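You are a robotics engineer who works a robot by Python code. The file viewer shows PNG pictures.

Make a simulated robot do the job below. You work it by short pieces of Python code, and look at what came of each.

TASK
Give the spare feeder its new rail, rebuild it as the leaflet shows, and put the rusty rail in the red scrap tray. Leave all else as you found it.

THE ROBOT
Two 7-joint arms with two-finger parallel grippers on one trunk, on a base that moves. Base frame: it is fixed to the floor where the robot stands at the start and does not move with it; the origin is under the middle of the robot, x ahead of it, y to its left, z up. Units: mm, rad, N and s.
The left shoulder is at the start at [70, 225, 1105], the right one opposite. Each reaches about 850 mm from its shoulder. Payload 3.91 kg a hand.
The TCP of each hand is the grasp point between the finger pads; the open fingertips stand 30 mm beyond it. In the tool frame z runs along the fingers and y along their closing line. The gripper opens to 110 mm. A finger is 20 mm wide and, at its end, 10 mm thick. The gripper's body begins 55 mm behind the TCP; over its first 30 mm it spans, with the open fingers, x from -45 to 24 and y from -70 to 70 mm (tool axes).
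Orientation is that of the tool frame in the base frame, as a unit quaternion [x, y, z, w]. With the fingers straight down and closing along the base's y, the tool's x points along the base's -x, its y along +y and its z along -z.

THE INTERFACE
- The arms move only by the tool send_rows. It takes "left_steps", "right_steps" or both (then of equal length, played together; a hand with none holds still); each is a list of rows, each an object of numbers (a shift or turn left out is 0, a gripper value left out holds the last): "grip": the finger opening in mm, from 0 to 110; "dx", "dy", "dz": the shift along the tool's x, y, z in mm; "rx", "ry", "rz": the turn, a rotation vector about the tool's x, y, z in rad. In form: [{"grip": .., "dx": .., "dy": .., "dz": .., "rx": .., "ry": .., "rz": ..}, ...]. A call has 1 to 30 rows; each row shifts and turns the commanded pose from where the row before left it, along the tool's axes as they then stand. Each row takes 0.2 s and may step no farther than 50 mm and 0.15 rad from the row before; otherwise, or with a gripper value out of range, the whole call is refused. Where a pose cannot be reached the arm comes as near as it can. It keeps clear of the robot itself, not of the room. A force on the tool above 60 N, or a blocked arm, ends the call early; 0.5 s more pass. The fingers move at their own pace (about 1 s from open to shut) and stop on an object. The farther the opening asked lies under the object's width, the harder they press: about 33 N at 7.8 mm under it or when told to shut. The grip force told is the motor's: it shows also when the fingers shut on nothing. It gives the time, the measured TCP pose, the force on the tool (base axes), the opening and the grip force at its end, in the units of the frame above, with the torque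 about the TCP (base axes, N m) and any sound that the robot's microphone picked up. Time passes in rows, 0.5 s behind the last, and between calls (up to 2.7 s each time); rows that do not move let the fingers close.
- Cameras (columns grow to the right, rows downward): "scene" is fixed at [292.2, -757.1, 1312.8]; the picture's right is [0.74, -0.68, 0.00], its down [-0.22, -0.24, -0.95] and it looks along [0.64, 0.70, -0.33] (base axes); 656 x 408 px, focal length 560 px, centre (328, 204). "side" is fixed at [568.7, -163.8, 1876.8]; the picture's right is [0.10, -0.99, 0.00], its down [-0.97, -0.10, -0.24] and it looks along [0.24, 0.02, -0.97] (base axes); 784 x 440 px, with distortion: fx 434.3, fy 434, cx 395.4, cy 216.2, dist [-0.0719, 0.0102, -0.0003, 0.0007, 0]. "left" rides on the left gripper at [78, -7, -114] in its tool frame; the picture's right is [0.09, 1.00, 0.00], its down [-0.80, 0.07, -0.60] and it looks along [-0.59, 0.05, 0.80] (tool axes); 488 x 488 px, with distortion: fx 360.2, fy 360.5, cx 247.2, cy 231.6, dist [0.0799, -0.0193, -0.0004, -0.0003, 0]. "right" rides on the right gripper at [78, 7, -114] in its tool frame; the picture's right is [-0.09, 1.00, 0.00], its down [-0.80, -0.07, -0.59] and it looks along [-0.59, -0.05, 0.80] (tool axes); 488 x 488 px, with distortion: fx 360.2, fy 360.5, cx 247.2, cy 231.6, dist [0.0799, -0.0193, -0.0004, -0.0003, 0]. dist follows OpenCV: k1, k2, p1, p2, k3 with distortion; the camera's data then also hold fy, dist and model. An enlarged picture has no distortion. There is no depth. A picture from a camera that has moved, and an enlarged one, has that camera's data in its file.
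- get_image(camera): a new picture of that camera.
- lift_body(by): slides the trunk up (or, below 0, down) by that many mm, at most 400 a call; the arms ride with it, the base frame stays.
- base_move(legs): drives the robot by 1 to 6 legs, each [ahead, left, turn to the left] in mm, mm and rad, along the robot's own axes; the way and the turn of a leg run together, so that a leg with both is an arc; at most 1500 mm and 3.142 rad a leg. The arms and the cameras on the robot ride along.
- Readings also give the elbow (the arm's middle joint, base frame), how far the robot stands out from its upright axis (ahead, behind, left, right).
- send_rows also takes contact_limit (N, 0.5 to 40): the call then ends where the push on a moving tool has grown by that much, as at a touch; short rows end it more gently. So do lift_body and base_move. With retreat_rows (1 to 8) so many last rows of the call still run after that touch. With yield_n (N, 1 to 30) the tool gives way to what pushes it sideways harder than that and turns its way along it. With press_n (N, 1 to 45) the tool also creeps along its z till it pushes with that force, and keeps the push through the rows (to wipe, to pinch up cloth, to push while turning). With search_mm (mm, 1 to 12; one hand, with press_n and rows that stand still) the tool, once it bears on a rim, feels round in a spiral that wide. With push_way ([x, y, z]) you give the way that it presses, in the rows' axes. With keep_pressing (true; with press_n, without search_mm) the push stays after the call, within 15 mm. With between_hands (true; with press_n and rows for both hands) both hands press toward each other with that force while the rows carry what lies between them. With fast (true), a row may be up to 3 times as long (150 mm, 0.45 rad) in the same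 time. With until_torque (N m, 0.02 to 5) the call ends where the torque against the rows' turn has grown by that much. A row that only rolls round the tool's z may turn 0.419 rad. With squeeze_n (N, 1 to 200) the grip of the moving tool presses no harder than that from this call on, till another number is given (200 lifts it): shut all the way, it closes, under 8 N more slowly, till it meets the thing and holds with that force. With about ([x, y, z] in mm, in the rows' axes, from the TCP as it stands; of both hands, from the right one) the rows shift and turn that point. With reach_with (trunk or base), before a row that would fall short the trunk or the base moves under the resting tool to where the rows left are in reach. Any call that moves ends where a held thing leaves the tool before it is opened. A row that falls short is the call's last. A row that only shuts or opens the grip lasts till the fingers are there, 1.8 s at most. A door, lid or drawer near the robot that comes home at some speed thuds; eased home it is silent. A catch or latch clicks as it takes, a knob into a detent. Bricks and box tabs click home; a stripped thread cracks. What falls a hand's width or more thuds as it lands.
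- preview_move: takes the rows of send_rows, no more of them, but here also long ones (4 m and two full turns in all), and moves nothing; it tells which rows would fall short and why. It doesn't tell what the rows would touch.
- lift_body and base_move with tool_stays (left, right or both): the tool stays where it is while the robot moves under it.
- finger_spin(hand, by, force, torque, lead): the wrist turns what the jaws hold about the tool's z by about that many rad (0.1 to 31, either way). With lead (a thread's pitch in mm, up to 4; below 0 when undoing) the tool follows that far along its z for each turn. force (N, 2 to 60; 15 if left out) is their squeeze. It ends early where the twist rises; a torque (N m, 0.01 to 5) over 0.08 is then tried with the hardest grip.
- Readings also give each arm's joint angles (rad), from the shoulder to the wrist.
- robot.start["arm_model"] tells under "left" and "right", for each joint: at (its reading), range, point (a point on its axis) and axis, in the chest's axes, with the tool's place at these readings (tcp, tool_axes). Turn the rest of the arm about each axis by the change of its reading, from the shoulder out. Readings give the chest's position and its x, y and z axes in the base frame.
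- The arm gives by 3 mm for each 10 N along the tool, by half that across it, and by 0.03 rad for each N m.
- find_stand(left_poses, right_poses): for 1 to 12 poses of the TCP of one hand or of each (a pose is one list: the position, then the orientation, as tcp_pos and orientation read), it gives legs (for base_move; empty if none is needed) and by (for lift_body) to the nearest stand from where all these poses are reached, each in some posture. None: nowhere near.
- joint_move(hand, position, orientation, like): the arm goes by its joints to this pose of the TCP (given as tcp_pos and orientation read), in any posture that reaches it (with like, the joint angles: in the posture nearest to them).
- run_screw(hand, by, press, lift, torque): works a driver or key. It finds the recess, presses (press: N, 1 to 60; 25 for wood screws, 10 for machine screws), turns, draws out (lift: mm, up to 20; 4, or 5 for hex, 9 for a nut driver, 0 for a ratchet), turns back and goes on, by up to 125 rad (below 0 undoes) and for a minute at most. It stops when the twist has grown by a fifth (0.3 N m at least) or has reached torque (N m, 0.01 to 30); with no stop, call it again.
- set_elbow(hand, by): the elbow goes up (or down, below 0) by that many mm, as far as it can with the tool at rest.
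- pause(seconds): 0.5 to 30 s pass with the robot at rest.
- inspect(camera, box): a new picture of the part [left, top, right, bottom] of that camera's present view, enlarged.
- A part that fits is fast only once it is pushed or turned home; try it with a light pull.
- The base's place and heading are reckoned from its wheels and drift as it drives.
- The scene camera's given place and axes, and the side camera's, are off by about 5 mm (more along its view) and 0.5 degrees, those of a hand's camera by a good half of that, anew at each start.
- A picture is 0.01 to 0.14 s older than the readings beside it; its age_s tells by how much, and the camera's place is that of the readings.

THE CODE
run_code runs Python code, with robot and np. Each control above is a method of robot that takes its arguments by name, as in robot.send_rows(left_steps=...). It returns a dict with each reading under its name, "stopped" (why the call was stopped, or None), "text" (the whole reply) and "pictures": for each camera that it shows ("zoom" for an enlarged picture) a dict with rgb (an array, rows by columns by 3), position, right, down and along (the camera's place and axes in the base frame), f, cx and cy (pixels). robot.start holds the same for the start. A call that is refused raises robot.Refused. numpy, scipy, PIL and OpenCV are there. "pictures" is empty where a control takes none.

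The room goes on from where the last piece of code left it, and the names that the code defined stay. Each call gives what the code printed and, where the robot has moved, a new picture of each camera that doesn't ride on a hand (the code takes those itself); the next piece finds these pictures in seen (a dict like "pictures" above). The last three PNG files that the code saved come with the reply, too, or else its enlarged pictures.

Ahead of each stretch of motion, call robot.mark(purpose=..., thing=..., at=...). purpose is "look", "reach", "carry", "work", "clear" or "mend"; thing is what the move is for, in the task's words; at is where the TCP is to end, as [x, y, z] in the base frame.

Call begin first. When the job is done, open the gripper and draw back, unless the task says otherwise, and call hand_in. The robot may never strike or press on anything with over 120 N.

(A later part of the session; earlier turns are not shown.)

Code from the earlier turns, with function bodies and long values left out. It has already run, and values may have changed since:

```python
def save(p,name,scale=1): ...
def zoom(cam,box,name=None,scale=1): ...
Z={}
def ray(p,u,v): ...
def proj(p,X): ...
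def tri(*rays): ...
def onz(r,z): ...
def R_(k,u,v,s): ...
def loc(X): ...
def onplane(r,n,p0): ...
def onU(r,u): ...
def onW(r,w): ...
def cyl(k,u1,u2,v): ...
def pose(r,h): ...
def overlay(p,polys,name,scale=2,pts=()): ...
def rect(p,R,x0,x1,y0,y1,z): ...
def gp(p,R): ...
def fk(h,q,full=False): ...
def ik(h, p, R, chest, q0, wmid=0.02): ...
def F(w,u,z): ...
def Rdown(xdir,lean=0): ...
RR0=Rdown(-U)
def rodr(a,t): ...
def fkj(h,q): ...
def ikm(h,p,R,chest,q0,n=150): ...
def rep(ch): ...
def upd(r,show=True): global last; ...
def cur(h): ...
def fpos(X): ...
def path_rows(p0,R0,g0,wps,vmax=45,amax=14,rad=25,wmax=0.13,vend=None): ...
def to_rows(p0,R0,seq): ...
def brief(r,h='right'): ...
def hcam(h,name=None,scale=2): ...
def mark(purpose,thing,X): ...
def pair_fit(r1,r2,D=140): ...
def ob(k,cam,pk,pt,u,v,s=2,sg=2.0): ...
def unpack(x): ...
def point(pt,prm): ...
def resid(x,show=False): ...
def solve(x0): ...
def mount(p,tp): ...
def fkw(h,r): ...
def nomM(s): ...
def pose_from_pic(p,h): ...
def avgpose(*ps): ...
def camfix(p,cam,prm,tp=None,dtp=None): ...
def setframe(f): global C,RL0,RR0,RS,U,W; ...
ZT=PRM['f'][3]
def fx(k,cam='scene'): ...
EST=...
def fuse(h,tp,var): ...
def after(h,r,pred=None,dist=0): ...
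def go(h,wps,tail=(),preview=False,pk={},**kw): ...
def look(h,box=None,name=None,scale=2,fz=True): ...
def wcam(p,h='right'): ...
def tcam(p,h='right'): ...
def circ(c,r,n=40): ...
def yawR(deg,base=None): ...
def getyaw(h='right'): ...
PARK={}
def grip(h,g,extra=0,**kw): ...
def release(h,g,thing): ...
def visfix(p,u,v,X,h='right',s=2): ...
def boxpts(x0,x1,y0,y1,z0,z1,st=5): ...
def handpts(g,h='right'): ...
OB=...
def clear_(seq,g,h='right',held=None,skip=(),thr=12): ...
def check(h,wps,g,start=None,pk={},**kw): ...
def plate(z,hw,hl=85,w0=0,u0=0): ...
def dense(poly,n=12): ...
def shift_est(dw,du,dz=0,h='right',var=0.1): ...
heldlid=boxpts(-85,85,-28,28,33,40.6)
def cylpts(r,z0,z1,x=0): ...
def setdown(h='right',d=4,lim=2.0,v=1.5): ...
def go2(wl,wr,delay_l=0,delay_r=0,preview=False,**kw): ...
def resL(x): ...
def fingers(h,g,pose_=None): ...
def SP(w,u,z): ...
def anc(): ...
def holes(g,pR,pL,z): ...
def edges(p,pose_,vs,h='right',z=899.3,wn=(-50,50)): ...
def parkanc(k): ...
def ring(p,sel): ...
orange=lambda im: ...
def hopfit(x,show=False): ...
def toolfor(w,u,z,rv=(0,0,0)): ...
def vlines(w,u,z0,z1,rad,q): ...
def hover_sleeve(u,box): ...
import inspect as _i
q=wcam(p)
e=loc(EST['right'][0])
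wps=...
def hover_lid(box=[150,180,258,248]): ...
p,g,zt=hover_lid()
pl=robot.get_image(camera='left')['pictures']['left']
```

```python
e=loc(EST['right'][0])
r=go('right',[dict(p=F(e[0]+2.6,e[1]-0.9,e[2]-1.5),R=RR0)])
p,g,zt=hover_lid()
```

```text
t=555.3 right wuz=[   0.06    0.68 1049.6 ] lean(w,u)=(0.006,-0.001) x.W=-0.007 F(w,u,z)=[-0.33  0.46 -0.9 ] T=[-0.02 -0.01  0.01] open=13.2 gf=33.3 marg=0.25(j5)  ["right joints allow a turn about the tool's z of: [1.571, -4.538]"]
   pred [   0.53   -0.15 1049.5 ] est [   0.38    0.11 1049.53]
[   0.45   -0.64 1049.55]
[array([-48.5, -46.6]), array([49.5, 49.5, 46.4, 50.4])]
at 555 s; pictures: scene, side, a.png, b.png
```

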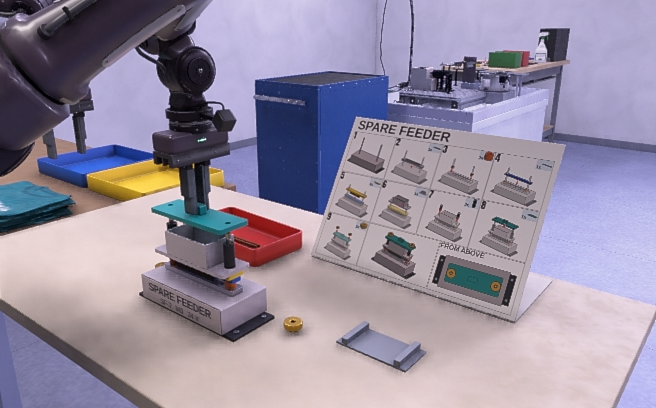

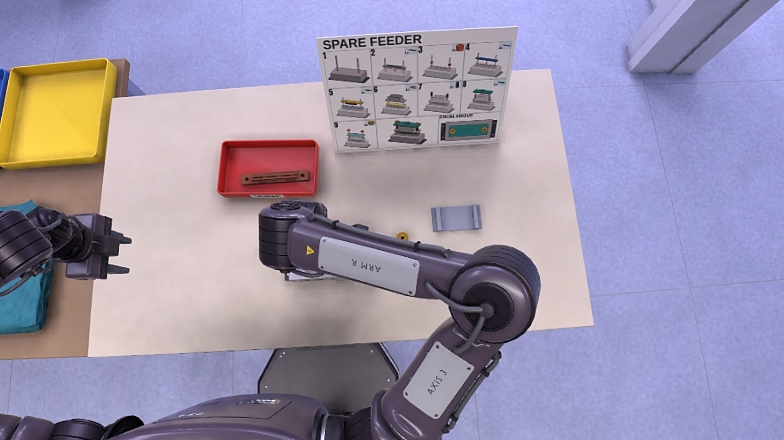

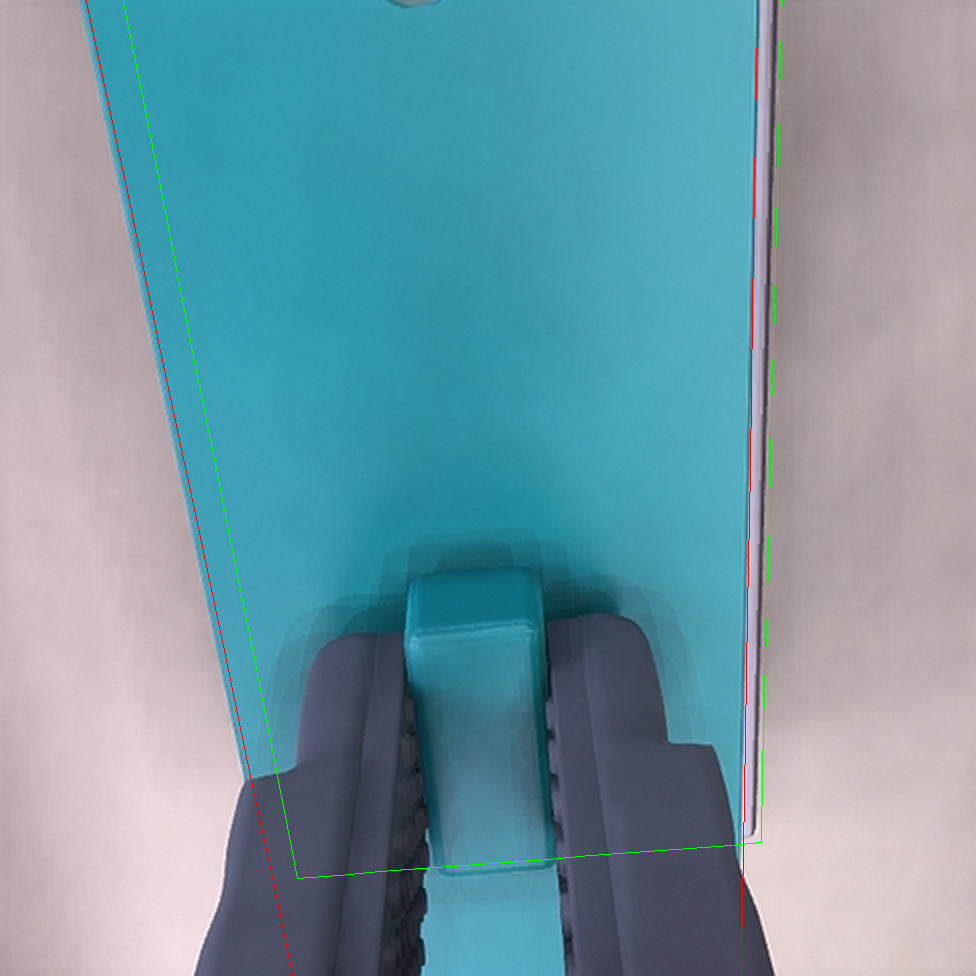

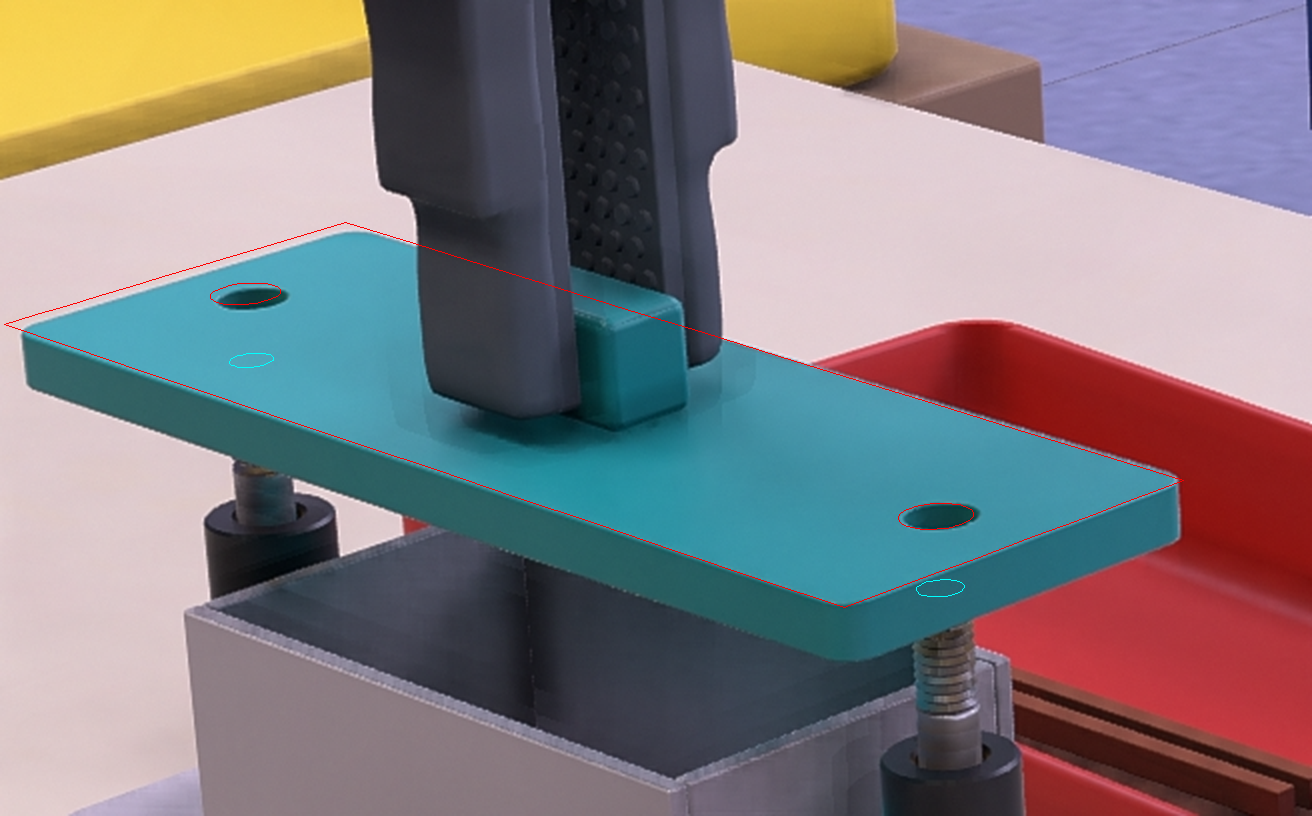

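```python
holes(g,(940,516),(252,297),zt)
e=loc(EST['right'][0]); w,u=e[0]-0.4,e[1]+0.5
r=go('right',[dict(p=F(w,u,e[2]-1),R=RR0,v=2,r=0.1),dict(p=F(w,u,1023.3),R=RR0,v=2.5)],contact_limit=4)
p,g,zt=hover_lid([150,195,258,263])
```

```text
hole -70 dw,du [ 0.39 -0.34] across view 0.52 (dir w,u = 0.75,-0.66), along view -0.00 (= dz -0.00)
hole 70 dw,du [-0.24 -1.84] across view 0.87 (dir w,u = 0.82,-0.58), along view -1.64 (= dz -0.53)
t=558.2 right wuz=[  -0.18    0.51 1025.9 ] lean(w,u)=(-0.003,0.003) x.W=0.001 F(w,u,z)=[ 0.87 -0.25 -0.9 ] T=[ 0.02 -0.   -0.01] open=13.2 gf=33.0 marg=0.28(j5) stopped in row 11 (right hand): the force on the tool changed by as much as was asked; the commanded pose now lies on the row's line, as far along as the tool got ["right joints allow a turn about the tool's z of: [1.571, -4.538]", "stopped in row 11 (right hand): the force on the tool changed by as much as was asked; the commanded pose now lies on the row's line, as far along as the tool got"]
   pred [   0.05   -0.14 1023.3 ] est [  -0.18    0.51 1025.9 ]
[   0.02   -0.02 1025.29]
[array([-49.2, -49.2, -49.2]), array([49.8, 49.8, 49.8, 49.8])]
at 558 s; pictures: scene, side, a.png, b.png
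```

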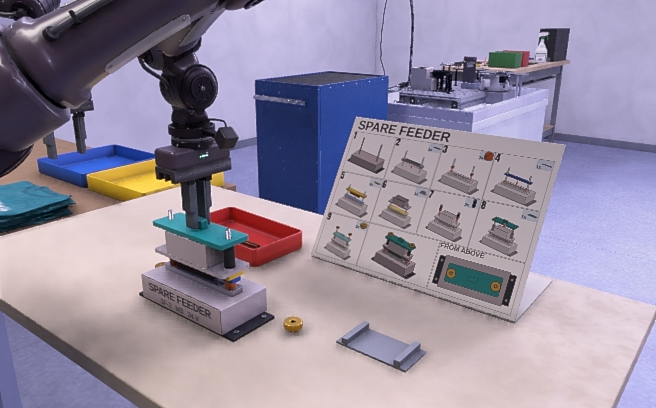

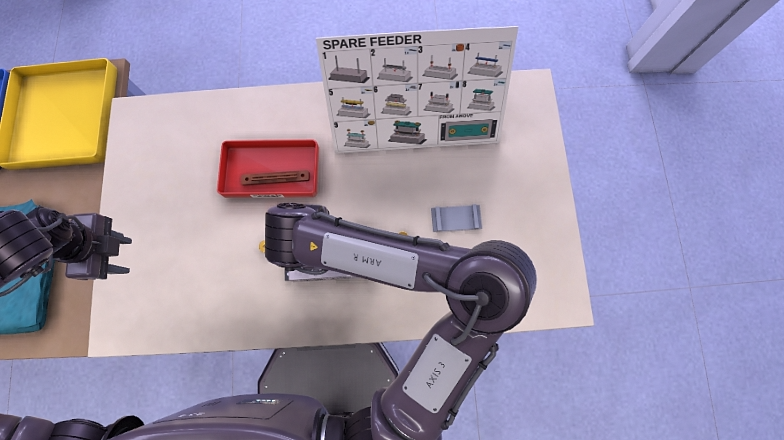

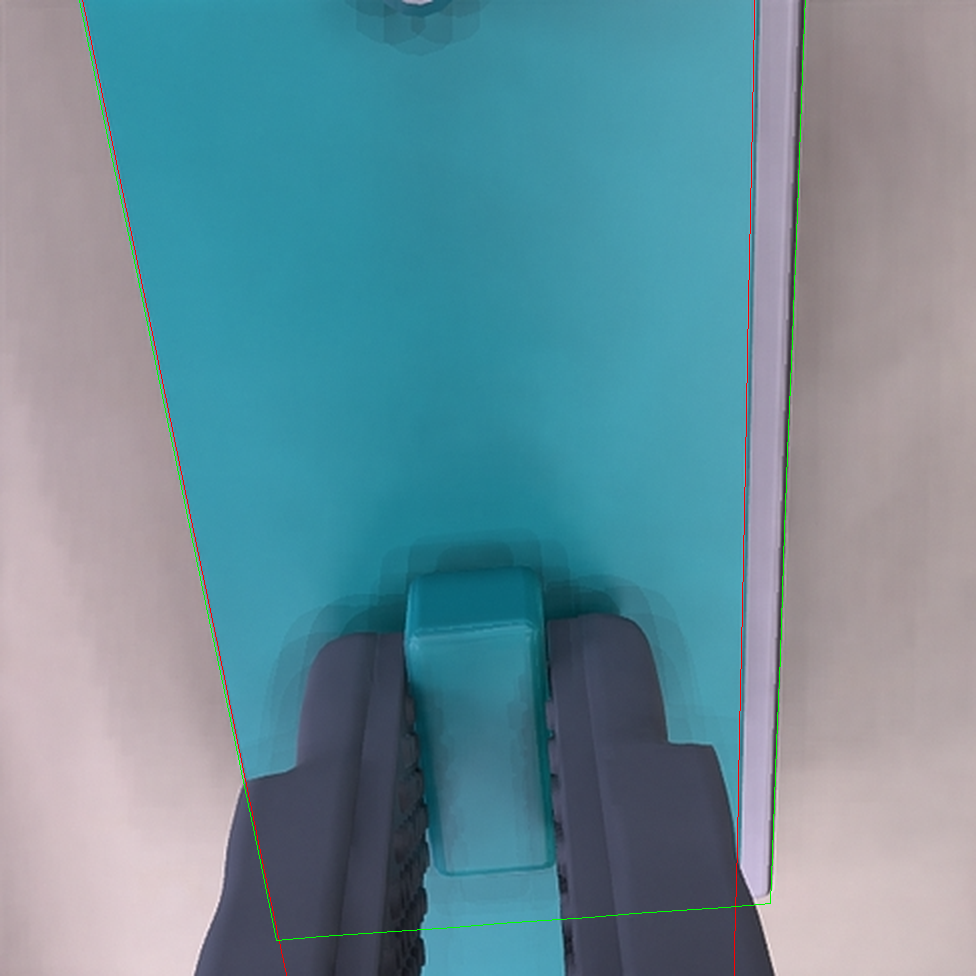

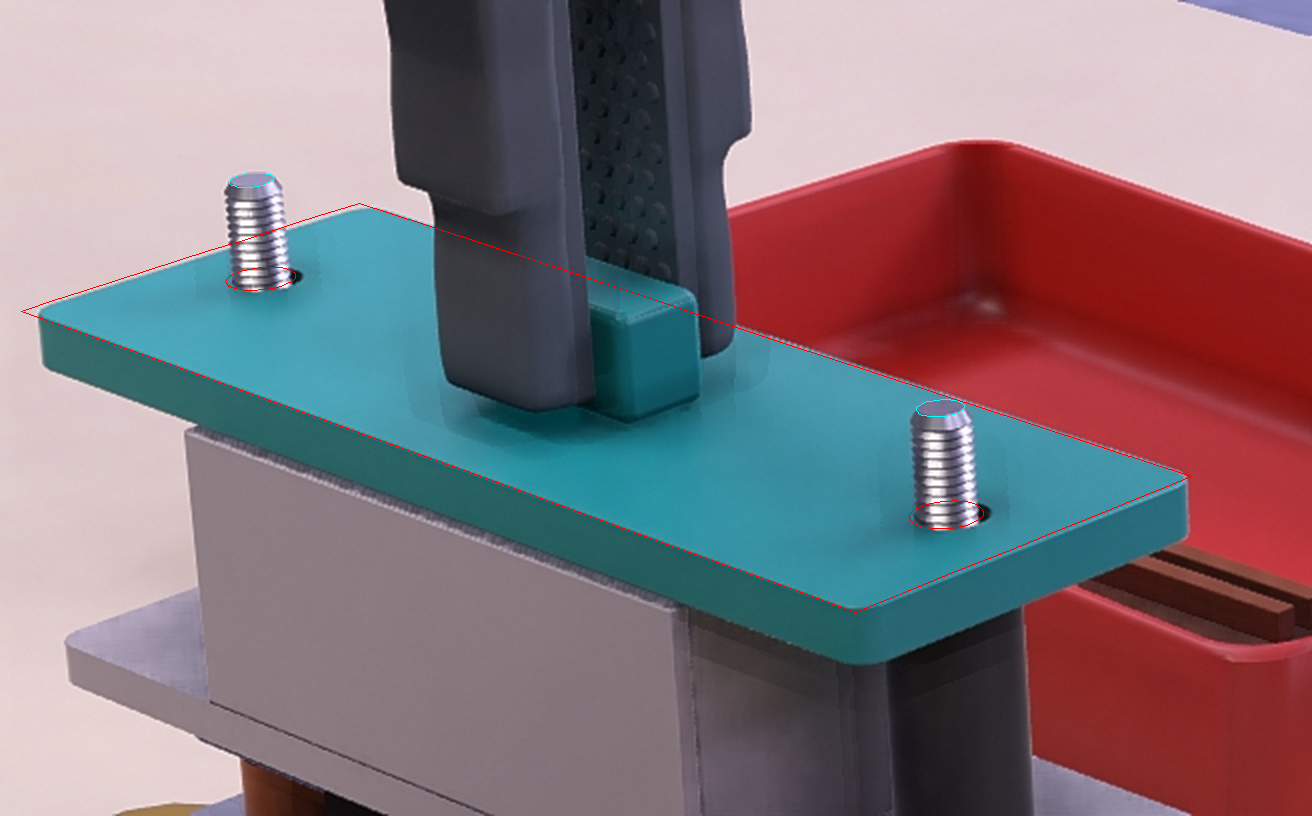

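```python
g=zoom('scene',[315,205,430,285],'a.png',2)
g=zoom('side',[330,112,505,150],'b.png',2)
N=loc(PARK['nutR'][0]); print(N)
g=zoom('scene',[270,308,318,340]); q=fx(g)
overlay(q,[(circ(F(N[0],N[1],865),15),'red'),(circ(F(N[0],N[1],865),4),'red')],'c.png',2)
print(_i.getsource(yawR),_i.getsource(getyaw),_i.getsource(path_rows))
```

```text
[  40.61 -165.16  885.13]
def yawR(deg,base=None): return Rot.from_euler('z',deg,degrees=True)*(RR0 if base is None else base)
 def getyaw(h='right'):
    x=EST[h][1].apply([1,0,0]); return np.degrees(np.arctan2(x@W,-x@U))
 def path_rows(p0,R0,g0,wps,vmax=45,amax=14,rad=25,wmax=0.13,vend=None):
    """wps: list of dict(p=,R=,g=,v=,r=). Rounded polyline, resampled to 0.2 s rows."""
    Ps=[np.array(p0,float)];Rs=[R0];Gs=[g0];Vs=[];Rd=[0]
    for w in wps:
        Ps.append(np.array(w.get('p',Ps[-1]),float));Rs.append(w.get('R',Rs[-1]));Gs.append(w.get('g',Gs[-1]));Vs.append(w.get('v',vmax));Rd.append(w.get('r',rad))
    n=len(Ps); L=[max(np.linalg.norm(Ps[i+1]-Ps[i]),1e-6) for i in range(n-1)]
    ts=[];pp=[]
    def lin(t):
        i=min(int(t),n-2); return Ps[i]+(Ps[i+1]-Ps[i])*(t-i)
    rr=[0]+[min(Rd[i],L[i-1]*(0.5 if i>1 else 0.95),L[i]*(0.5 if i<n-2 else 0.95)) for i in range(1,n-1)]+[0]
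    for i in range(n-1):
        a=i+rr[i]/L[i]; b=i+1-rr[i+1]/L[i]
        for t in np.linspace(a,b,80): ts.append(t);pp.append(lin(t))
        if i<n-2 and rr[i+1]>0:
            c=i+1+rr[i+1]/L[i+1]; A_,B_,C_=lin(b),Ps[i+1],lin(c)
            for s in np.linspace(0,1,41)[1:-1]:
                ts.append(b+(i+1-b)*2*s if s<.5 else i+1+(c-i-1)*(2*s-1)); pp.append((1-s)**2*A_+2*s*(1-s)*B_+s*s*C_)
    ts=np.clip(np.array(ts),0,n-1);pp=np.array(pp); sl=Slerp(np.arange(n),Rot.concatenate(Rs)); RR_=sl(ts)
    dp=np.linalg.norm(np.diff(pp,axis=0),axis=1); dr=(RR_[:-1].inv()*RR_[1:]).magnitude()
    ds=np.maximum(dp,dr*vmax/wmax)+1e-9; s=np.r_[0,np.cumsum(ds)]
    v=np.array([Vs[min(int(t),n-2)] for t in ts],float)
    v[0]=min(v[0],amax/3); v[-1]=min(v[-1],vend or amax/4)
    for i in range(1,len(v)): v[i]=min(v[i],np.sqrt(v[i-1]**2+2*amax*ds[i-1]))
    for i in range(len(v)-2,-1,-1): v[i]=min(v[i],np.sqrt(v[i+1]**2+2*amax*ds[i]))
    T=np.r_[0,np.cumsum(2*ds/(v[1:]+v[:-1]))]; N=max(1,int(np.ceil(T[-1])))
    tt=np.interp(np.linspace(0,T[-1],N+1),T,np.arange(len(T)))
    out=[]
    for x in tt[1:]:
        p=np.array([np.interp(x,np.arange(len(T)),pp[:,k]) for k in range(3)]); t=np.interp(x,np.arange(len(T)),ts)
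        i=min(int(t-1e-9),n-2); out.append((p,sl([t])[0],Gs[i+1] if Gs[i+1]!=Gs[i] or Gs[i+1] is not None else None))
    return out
at 558 s; pictures: a.png, b.png, c.png
```

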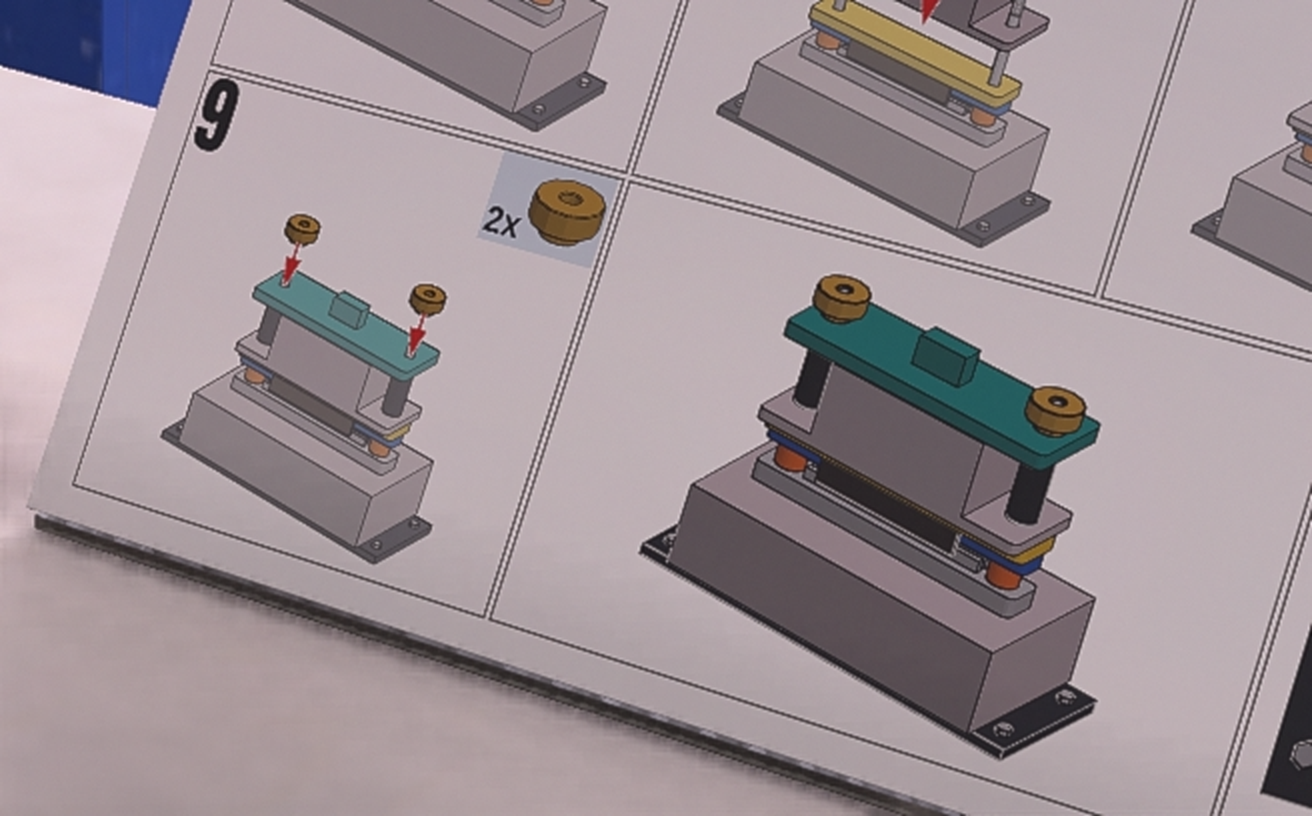

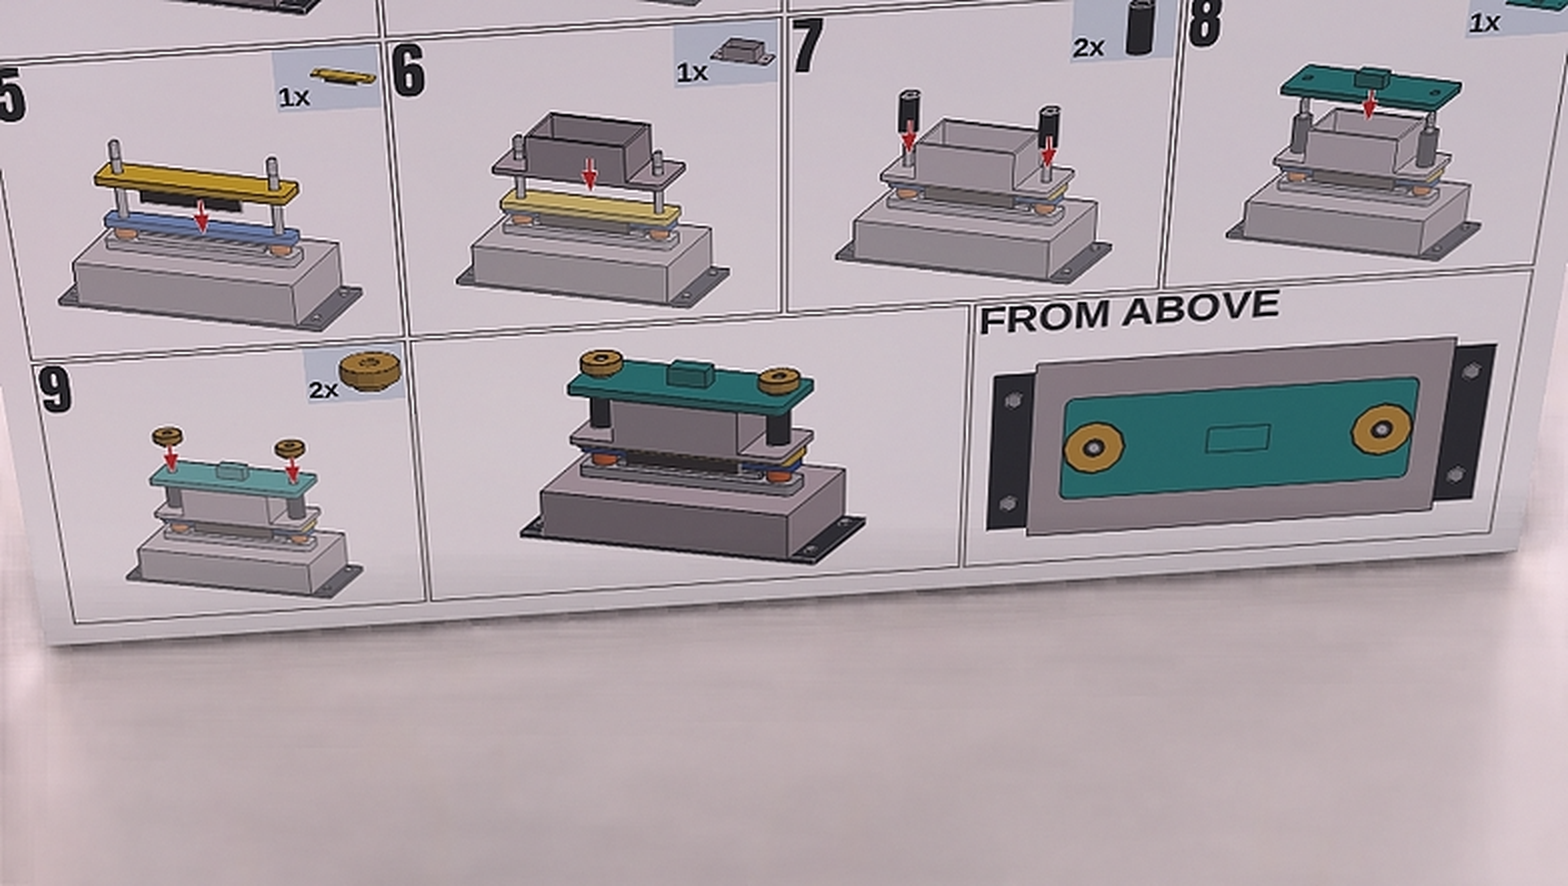

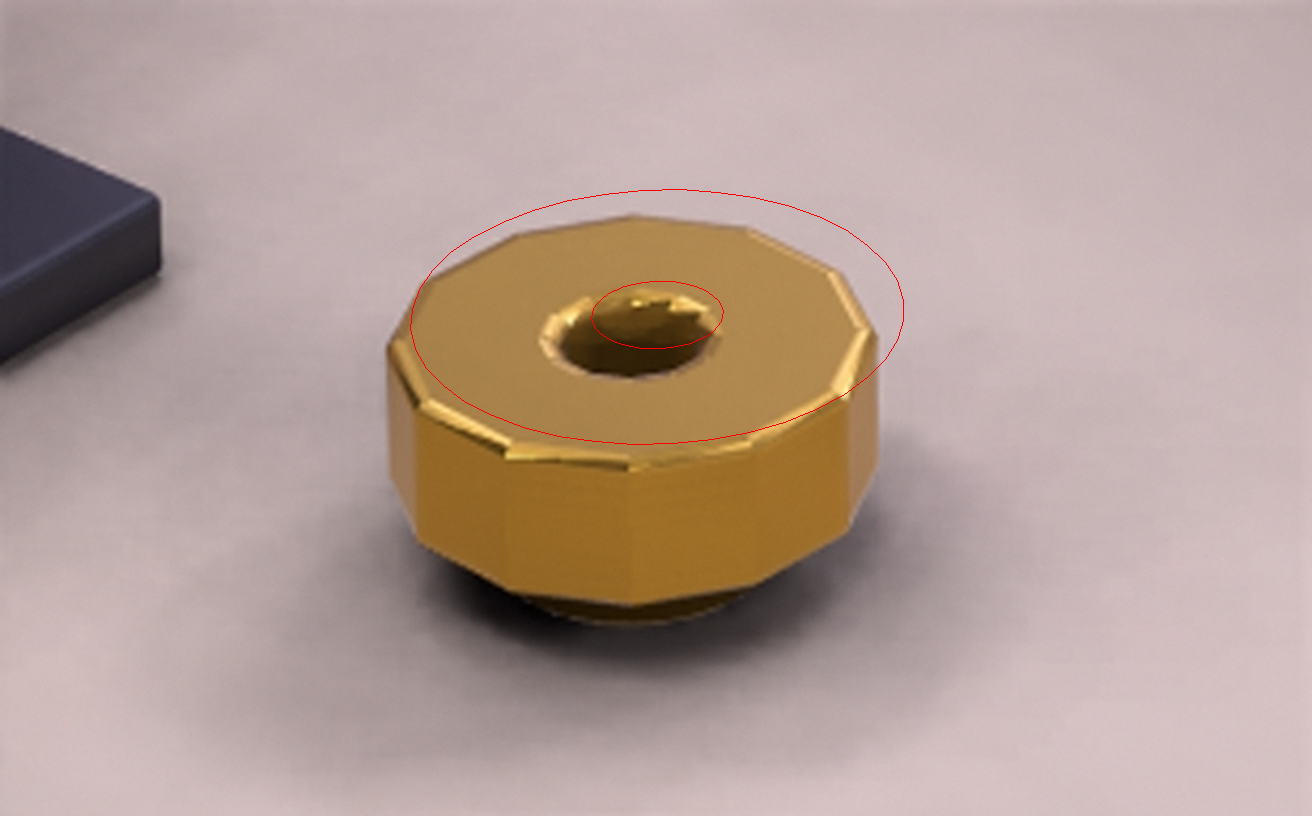

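```python
V=[(388,345),(418,404),(505,454),(632,467),(755,446),(850,395),(878,337),(838,269),(750,228),(633,216),(515,237),(423,285)]
def nutfit(q,V,z):
    P=np.array([loc(onz(ray(q,u/2,v/2),z)) for u,v in V])[:,:2]; c=P.mean(0); d=P-c
    a=np.arctan2(d[:,1],d[:,0]); ph=np.degrees(np.angle(np.exp(12j*a).sum())/12)
    print('centre',c,'radius',np.linalg.norm(d,axis=1).round(1),'vertex phase',ph,'flat yaw',(ph+15)%30); return c,(ph+15)%30
c,fy=nutfit(fx(g),V,864.3)
OB['lid']=(-29,29,-85,85,983,991.5); OB['knob']=(-7,7,-15,15,991,1007.5)
e=loc(EST['right'][0])
for yw in [fy,fy+30,fy+90]:
    wps=[dict(p=F(e[0],e[1],1052),R=RR0,g=42,r=14),dict(p=F(25,-115,1052),R=yawR(yw*0.5),r=40),dict(p=F(c[0],c[1],985),R=yawR(yw),r=25),dict(p=F(c[0],c[1],902),R=yawR(yw))]
    check('right',wps,42)
    print(yw,robot.preview_move(right_steps=to_rows(*EST['right'],path_rows(*EST['right'],None,wps)))['text'])
```

```text
centre [  38.41 -165.08] radius [14.8 14.6 15.  14.8 14.7 15.  14.9 14.7 14.8 14.7 14.5 14.6] vertex phase 11.349158114371521 flat yaw 26.34915811437152
10 rows
close: {'fin-lid': (np.float64(8.9), [0, 0, 1030]), 'fin-nutRp': (np.float64(7.0), [38, -165, 902])}
26.34915811437152 every row is in reach
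13 rows
close: {'fin-lid': (np.float64(9.2), [0, 0, 1030]), 'fin-nutRp': (np.float64(7.0), [38, -165, 902])}
56.34915811437152 every row is in reach
21 rows
close: {'fin-lid': (np.float64(9.4), [0, 0, 1030]), 'fin-nutRp': (np.float64(7.1), [38, -165, 902])}
116.34915811437152 every row is in reach
at 558 s; pictures: scene, side
```

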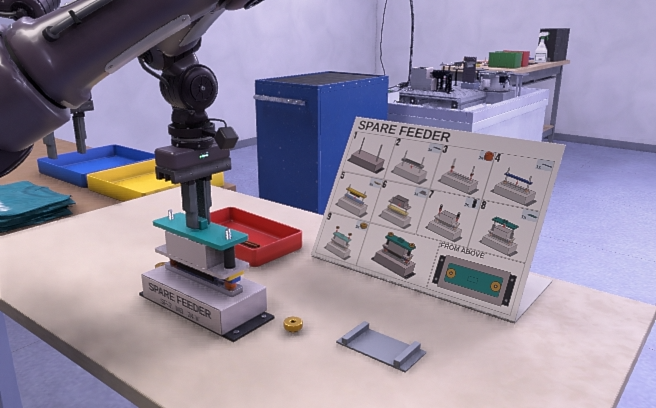

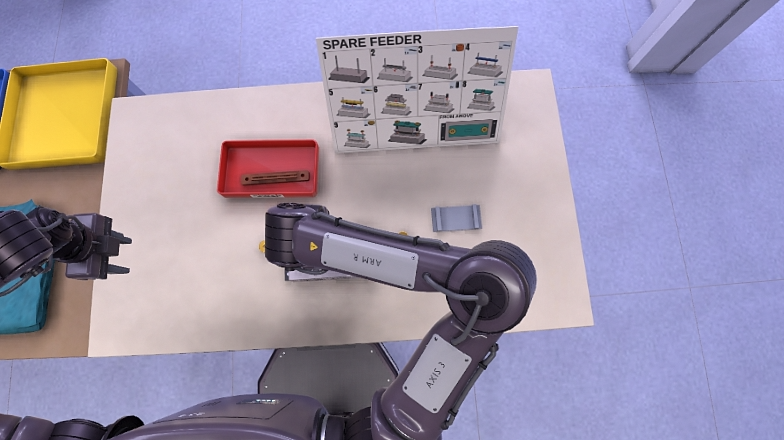

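```python
release('right',28,'teal lid')
yw=56.3
mark('reach','right brass nut',F(39,-165,884))
wps=[dict(p=F(e[0],e[1],1054),R=RR0,g=42,r=14),dict(p=F(25,-115,1052),R=yawR(yw*0.5),r=40),dict(p=F(39,-165,985),R=yawR(yw),r=25),dict(p=F(39,-165,903),R=yawR(yw))]
r=go('right',wps)
p=look('right',[160,80,340,260]); q=wcam(p); print(loc(EST['right'][0]))
overlay(q,[(circ(F(38.4,-165.1,864.6),15),'red'),(circ(F(38.4,-165.1,864.6),4),'red')],'a.png',2)
g=zoom('scene',[135,195,265,275],'b.png',2)
```

```text
t=559.0 right wuz=[   0.81   -0.26 1025.5 ] lean(w,u)=(-0.004,0.002) x.W=0.001 F(w,u,z)=[-0.76 -0.28 -0.6 ] T=[-0.01  0.01  0.02] open=28.1 gf=0.0 marg=0.28(j5)  ["right joints allow a turn about the tool's z of: [1.571, -4.538]"]
   pred [   0.02   -0.02 1025.29] est [   0.3    -0.11 1025.36]
t=562.1 right wuz=[  39.11 -166.74  901.5 ] lean(w,u)=(0.000,-0.004) x.W=0.831 F(w,u,z)=[0.48 0.43 0.3 ] T=[-0.01  0.05 -0.01] open=42.1 gf=0.1 marg=0.28(j5)  ["right joints allow a turn about the tool's z of: [3.142, -2.967]"]
   pred [  39. -165.  903.] est [  39.07 -166.15  902.01]
[  39.18 -166.57  902.38]
at 562 s; pictures: scene, side, a.png, b.png
```

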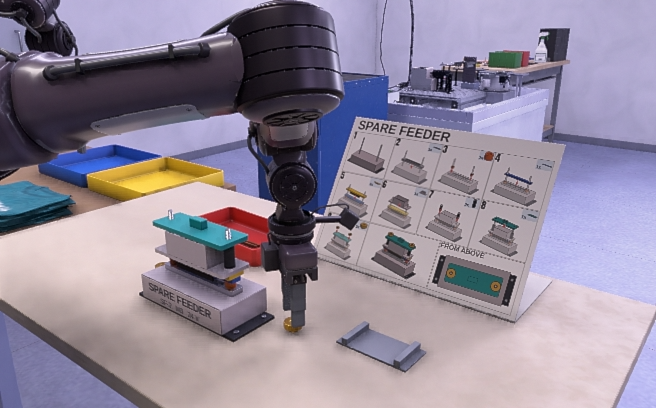

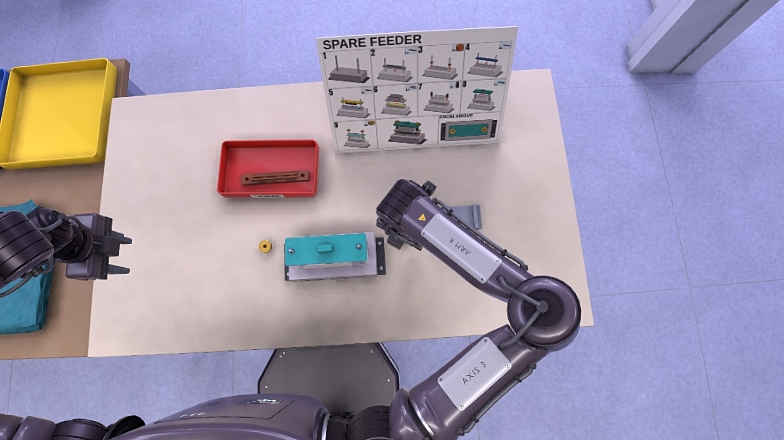

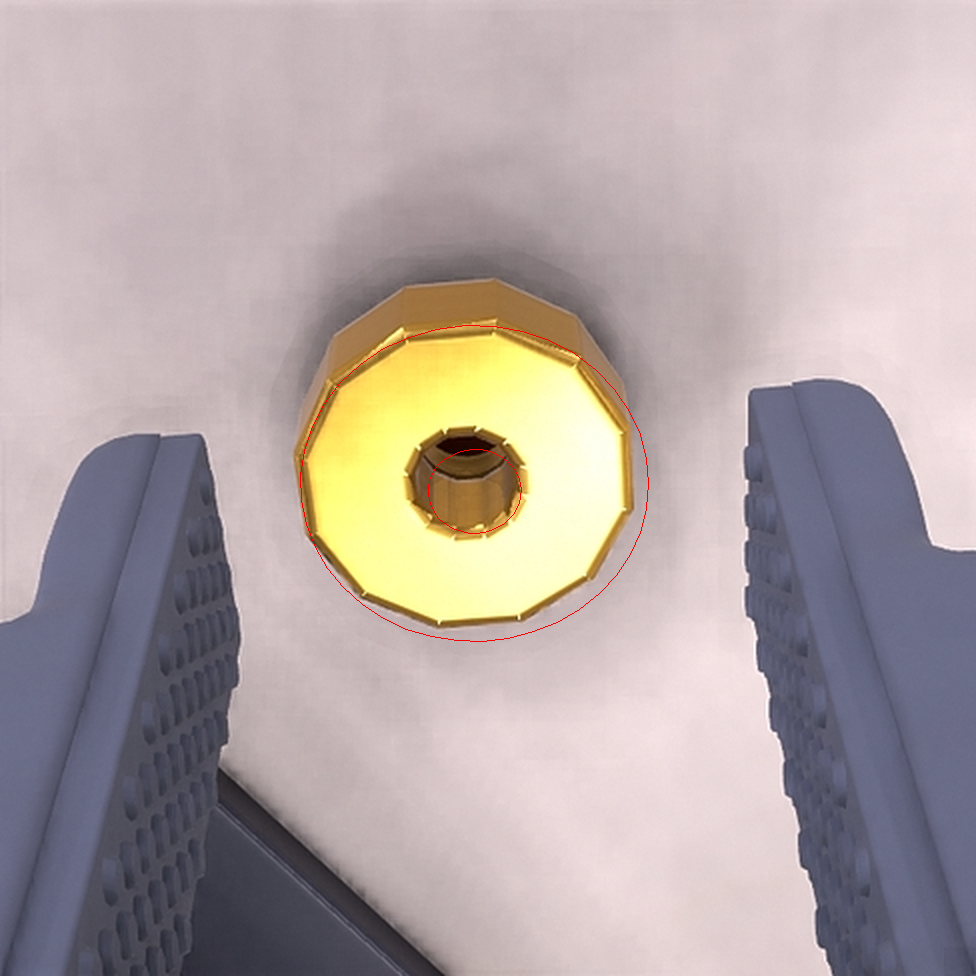

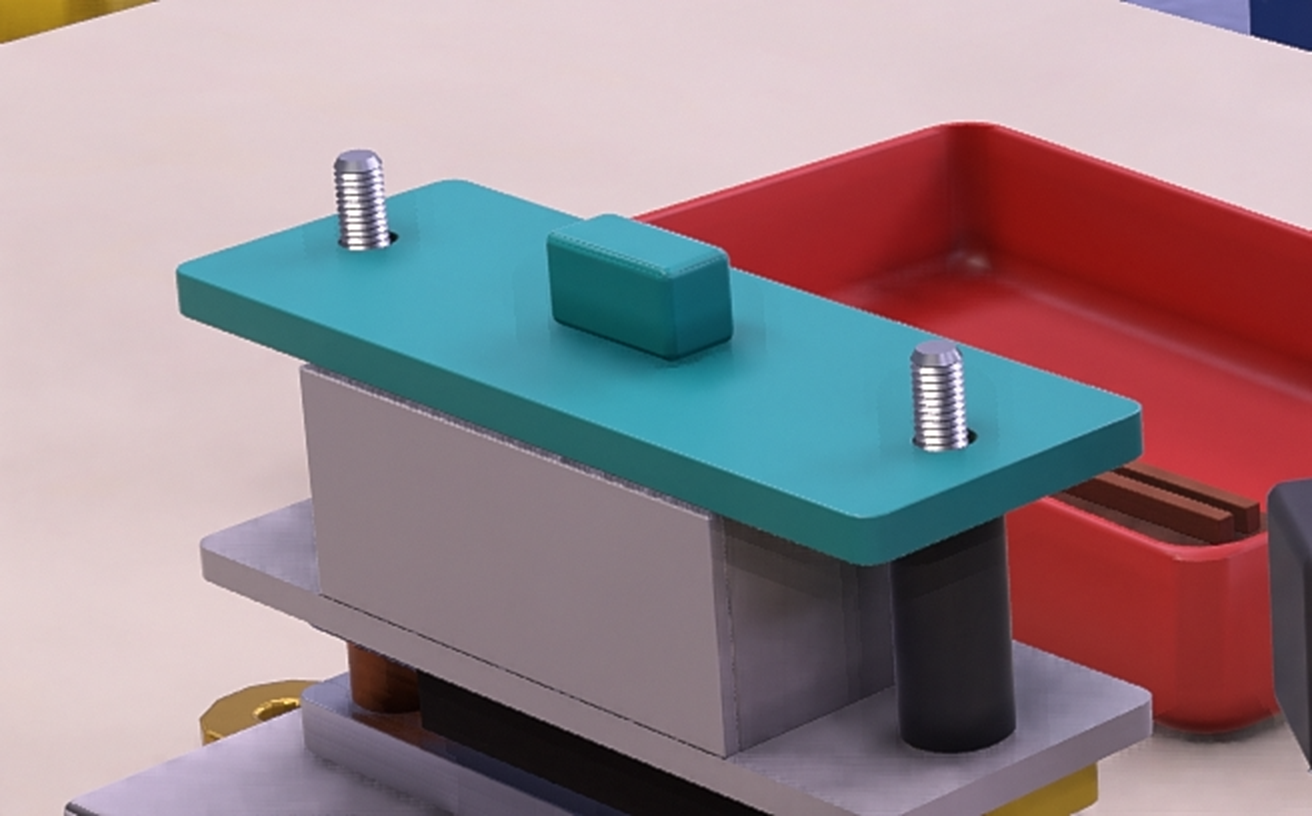

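```python
V=[(407,340),(494,333),(576,365),(623,433),(627,510),(588,576),(520,616),(440,622),(364,593),(316,534),(305,459),(336,386)]
c,fy=nutfit(wcam(p),V,865)
yw=fy+30
r=go('right',[dict(p=F(c[0],c[1],884.2),R=yawR(yw),v=9)])
r=grip('right',0,squeeze_n=20)
p=look('right',[160,110,340,290]); q=wcam(p); e=loc(EST['right'][0]); print(e)
overlay(q,[(circ(F(e[0],e[1],865),14.2),'red'),(circ(F(e[0],e[1],865),4.5),'red')],'a.png',2)
Z['nutRgrip']=(p,EST['right'])
g=zoom('scene',[270,300,318,340],'b.png',2)
```

```text
centre [  39.57 -165.13] radius [13.9 13.8 14.1 14.  14.1 14.  13.9 13.9 14.  14.  13.9 14.1] vertex phase 11.14446515297109 flat yaw 26.14446515297109
t=563.5 right wuz=[  39.15 -164.72  884.7 ] lean(w,u)=(0.005,0.002) x.W=0.831 F(w,u,z)=[ 0.33  0.75 -0.3 ] T=[-0.05 -0.03 -0.02] open=42.1 gf=0.1 marg=0.33(j5)  ["right joints allow a turn about the tool's z of: [3.142, -2.967]"]
   pred [  39.57 -165.13  884.2 ] est [  39.44 -165.    884.36]
t=565.0 right wuz=[  39.3  -164.44  884.9 ] lean(w,u)=(-0.001,0.003) x.W=0.831 F(w,u,z)=[ 0.49 -0.08  0.2 ] T=[ 0.01 -0.01 -0.01] open=28.9 gf=19.4 marg=0.32(j5)  ["right joints allow a turn about the tool's z of: [3.142, -2.967]"]
   pred [  39.44 -165.    884.36] est [  39.4  -164.85  884.5 ]
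[  39.43 -164.77  884.75]
at 565 s; pictures: scene, side, a.png, b.png
```

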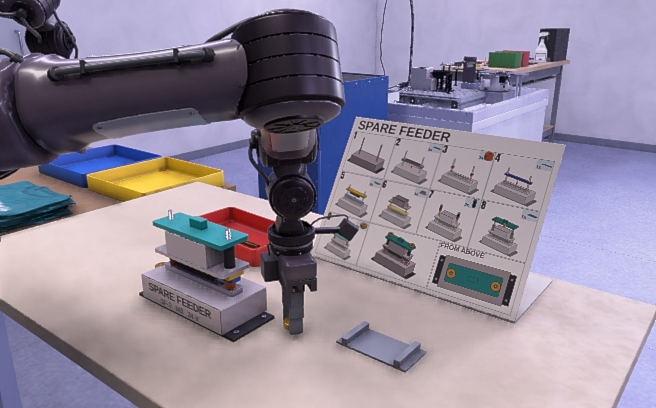

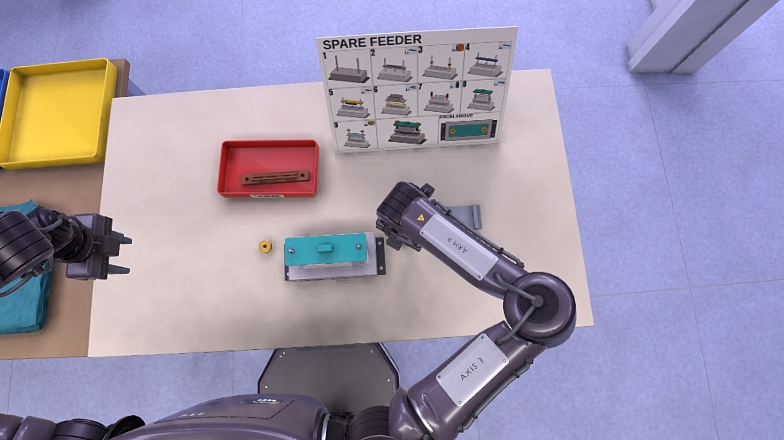

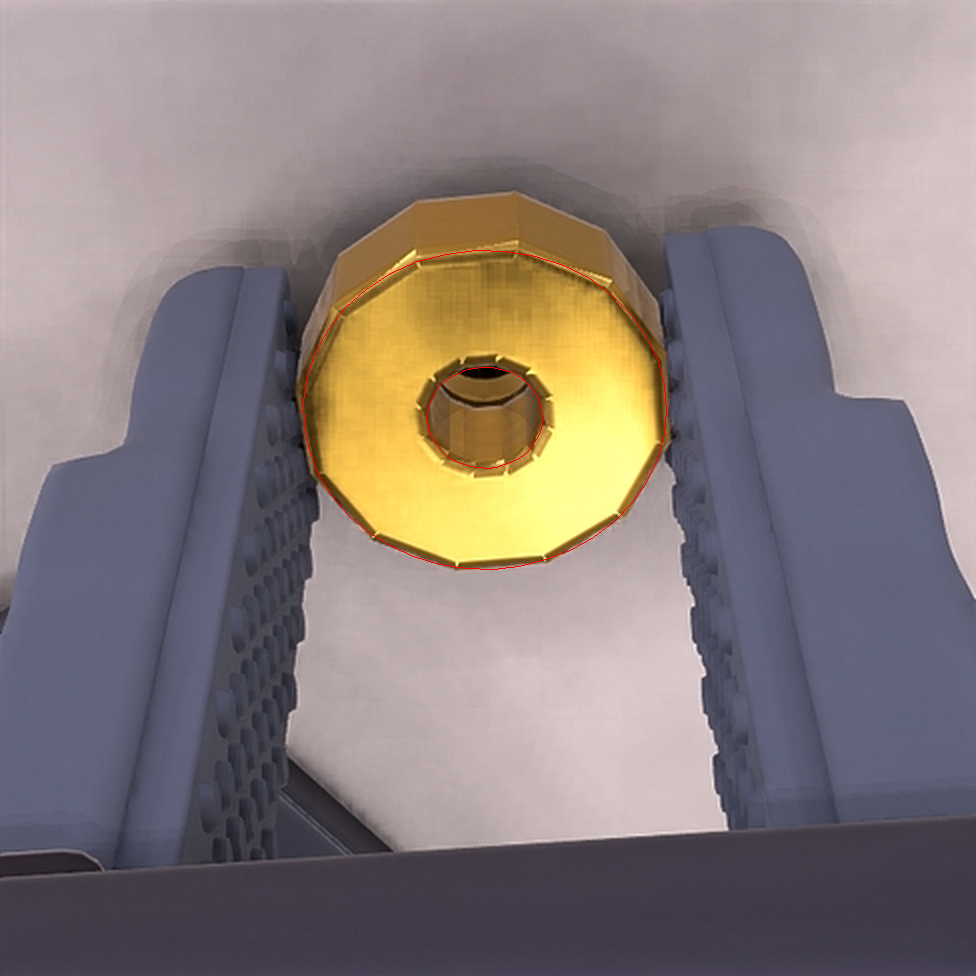

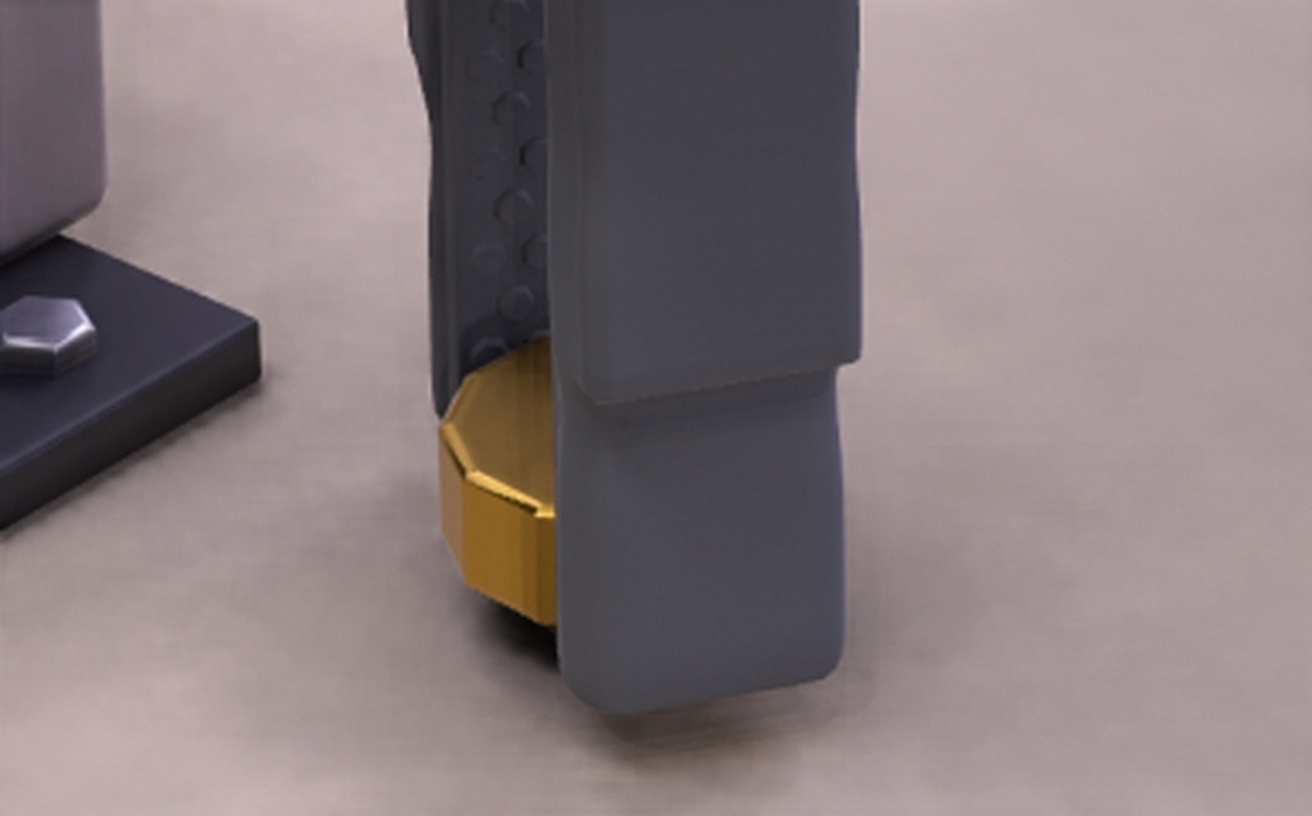

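```python
OB.pop('nutRp',None)
heldnut=np.vstack([cylpts(15,19.7,30),cylpts(8,30,34.7)])
wps=[dict(p=F(e[0],e[1],960),R=yawR(yw+10),r=30),dict(p=F(25,-135,1054),R=yawR(95),r=30),dict(p=F(0,-70,1054),R=yawR(112),r=4),dict(p=F(0,-70,1046.5),R=yawR(112))]
check('right',wps,29,held=heldnut)
t=robot.preview_move(right_steps=to_rows(*EST['right'],path_rows(*EST['right'],None,wps)))['text']; print(t)
def hover_nut(u,box,dn=34.7):
    p=look('right',[160,90,340,270]); q=wcam(p); e=loc(EST['right'][0]); print(e); zb=e[2]-dn
    overlay(q,[(circ(F(0,u,zb+15),14.1),'red'),(circ(F(0,u,zb+15),4.5),'red'),(circ(F(0,u,991.3),4),'cyan'),(dense(plate(991.3,28.5,85)),'lime')]+[(x,'cyan') for x in vlines(0,u,991,1005,4,q)],'a.png',2)
    g=zoom('scene',box); q=fx(g)
    overlay(q,[(circ(F(0,u,zb),8),'red'),(circ(F(0,u,zb+15),14.8),'red'),(circ(F(0,u,ZT),3),'cyan')],'b.png',2)
    return p,g,zb
if t.startswith('every'):
    mark('carry','right brass nut',F(0,-70,1031.8))
    r=go('right',wps)
    p,g,zb=hover_nut(-70,[198,205,262,245])
```

```text
11 rows
close: {'fin-table': (np.float64(9.9), [39, -164, 890]), 'held-table': (np.float64(5.3), [39, -164, 890]), 'held-postR': (np.float64(5.8), [0, -70, 1046])}
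every row is in reach
t=567.6 right wuz=[   1.45  -69.27 1046.2 ] lean(w,u)=(0.000,-0.002) x.W=0.928 F(w,u,z)=[ 0.13  0.18 -0.5 ] T=[0.02 0.01 0.01] open=28.9 gf=19.2 marg=0.16(j5)  ["right joints allow a turn about the tool's z of: [3.665, -2.269]"]
   pred [   0.   -70.  1046.5] est [   0.88  -69.55 1046.32]
[   0.48  -69.55 1045.8 ]
at 568 s; pictures: scene, side, a.png, b.png
```

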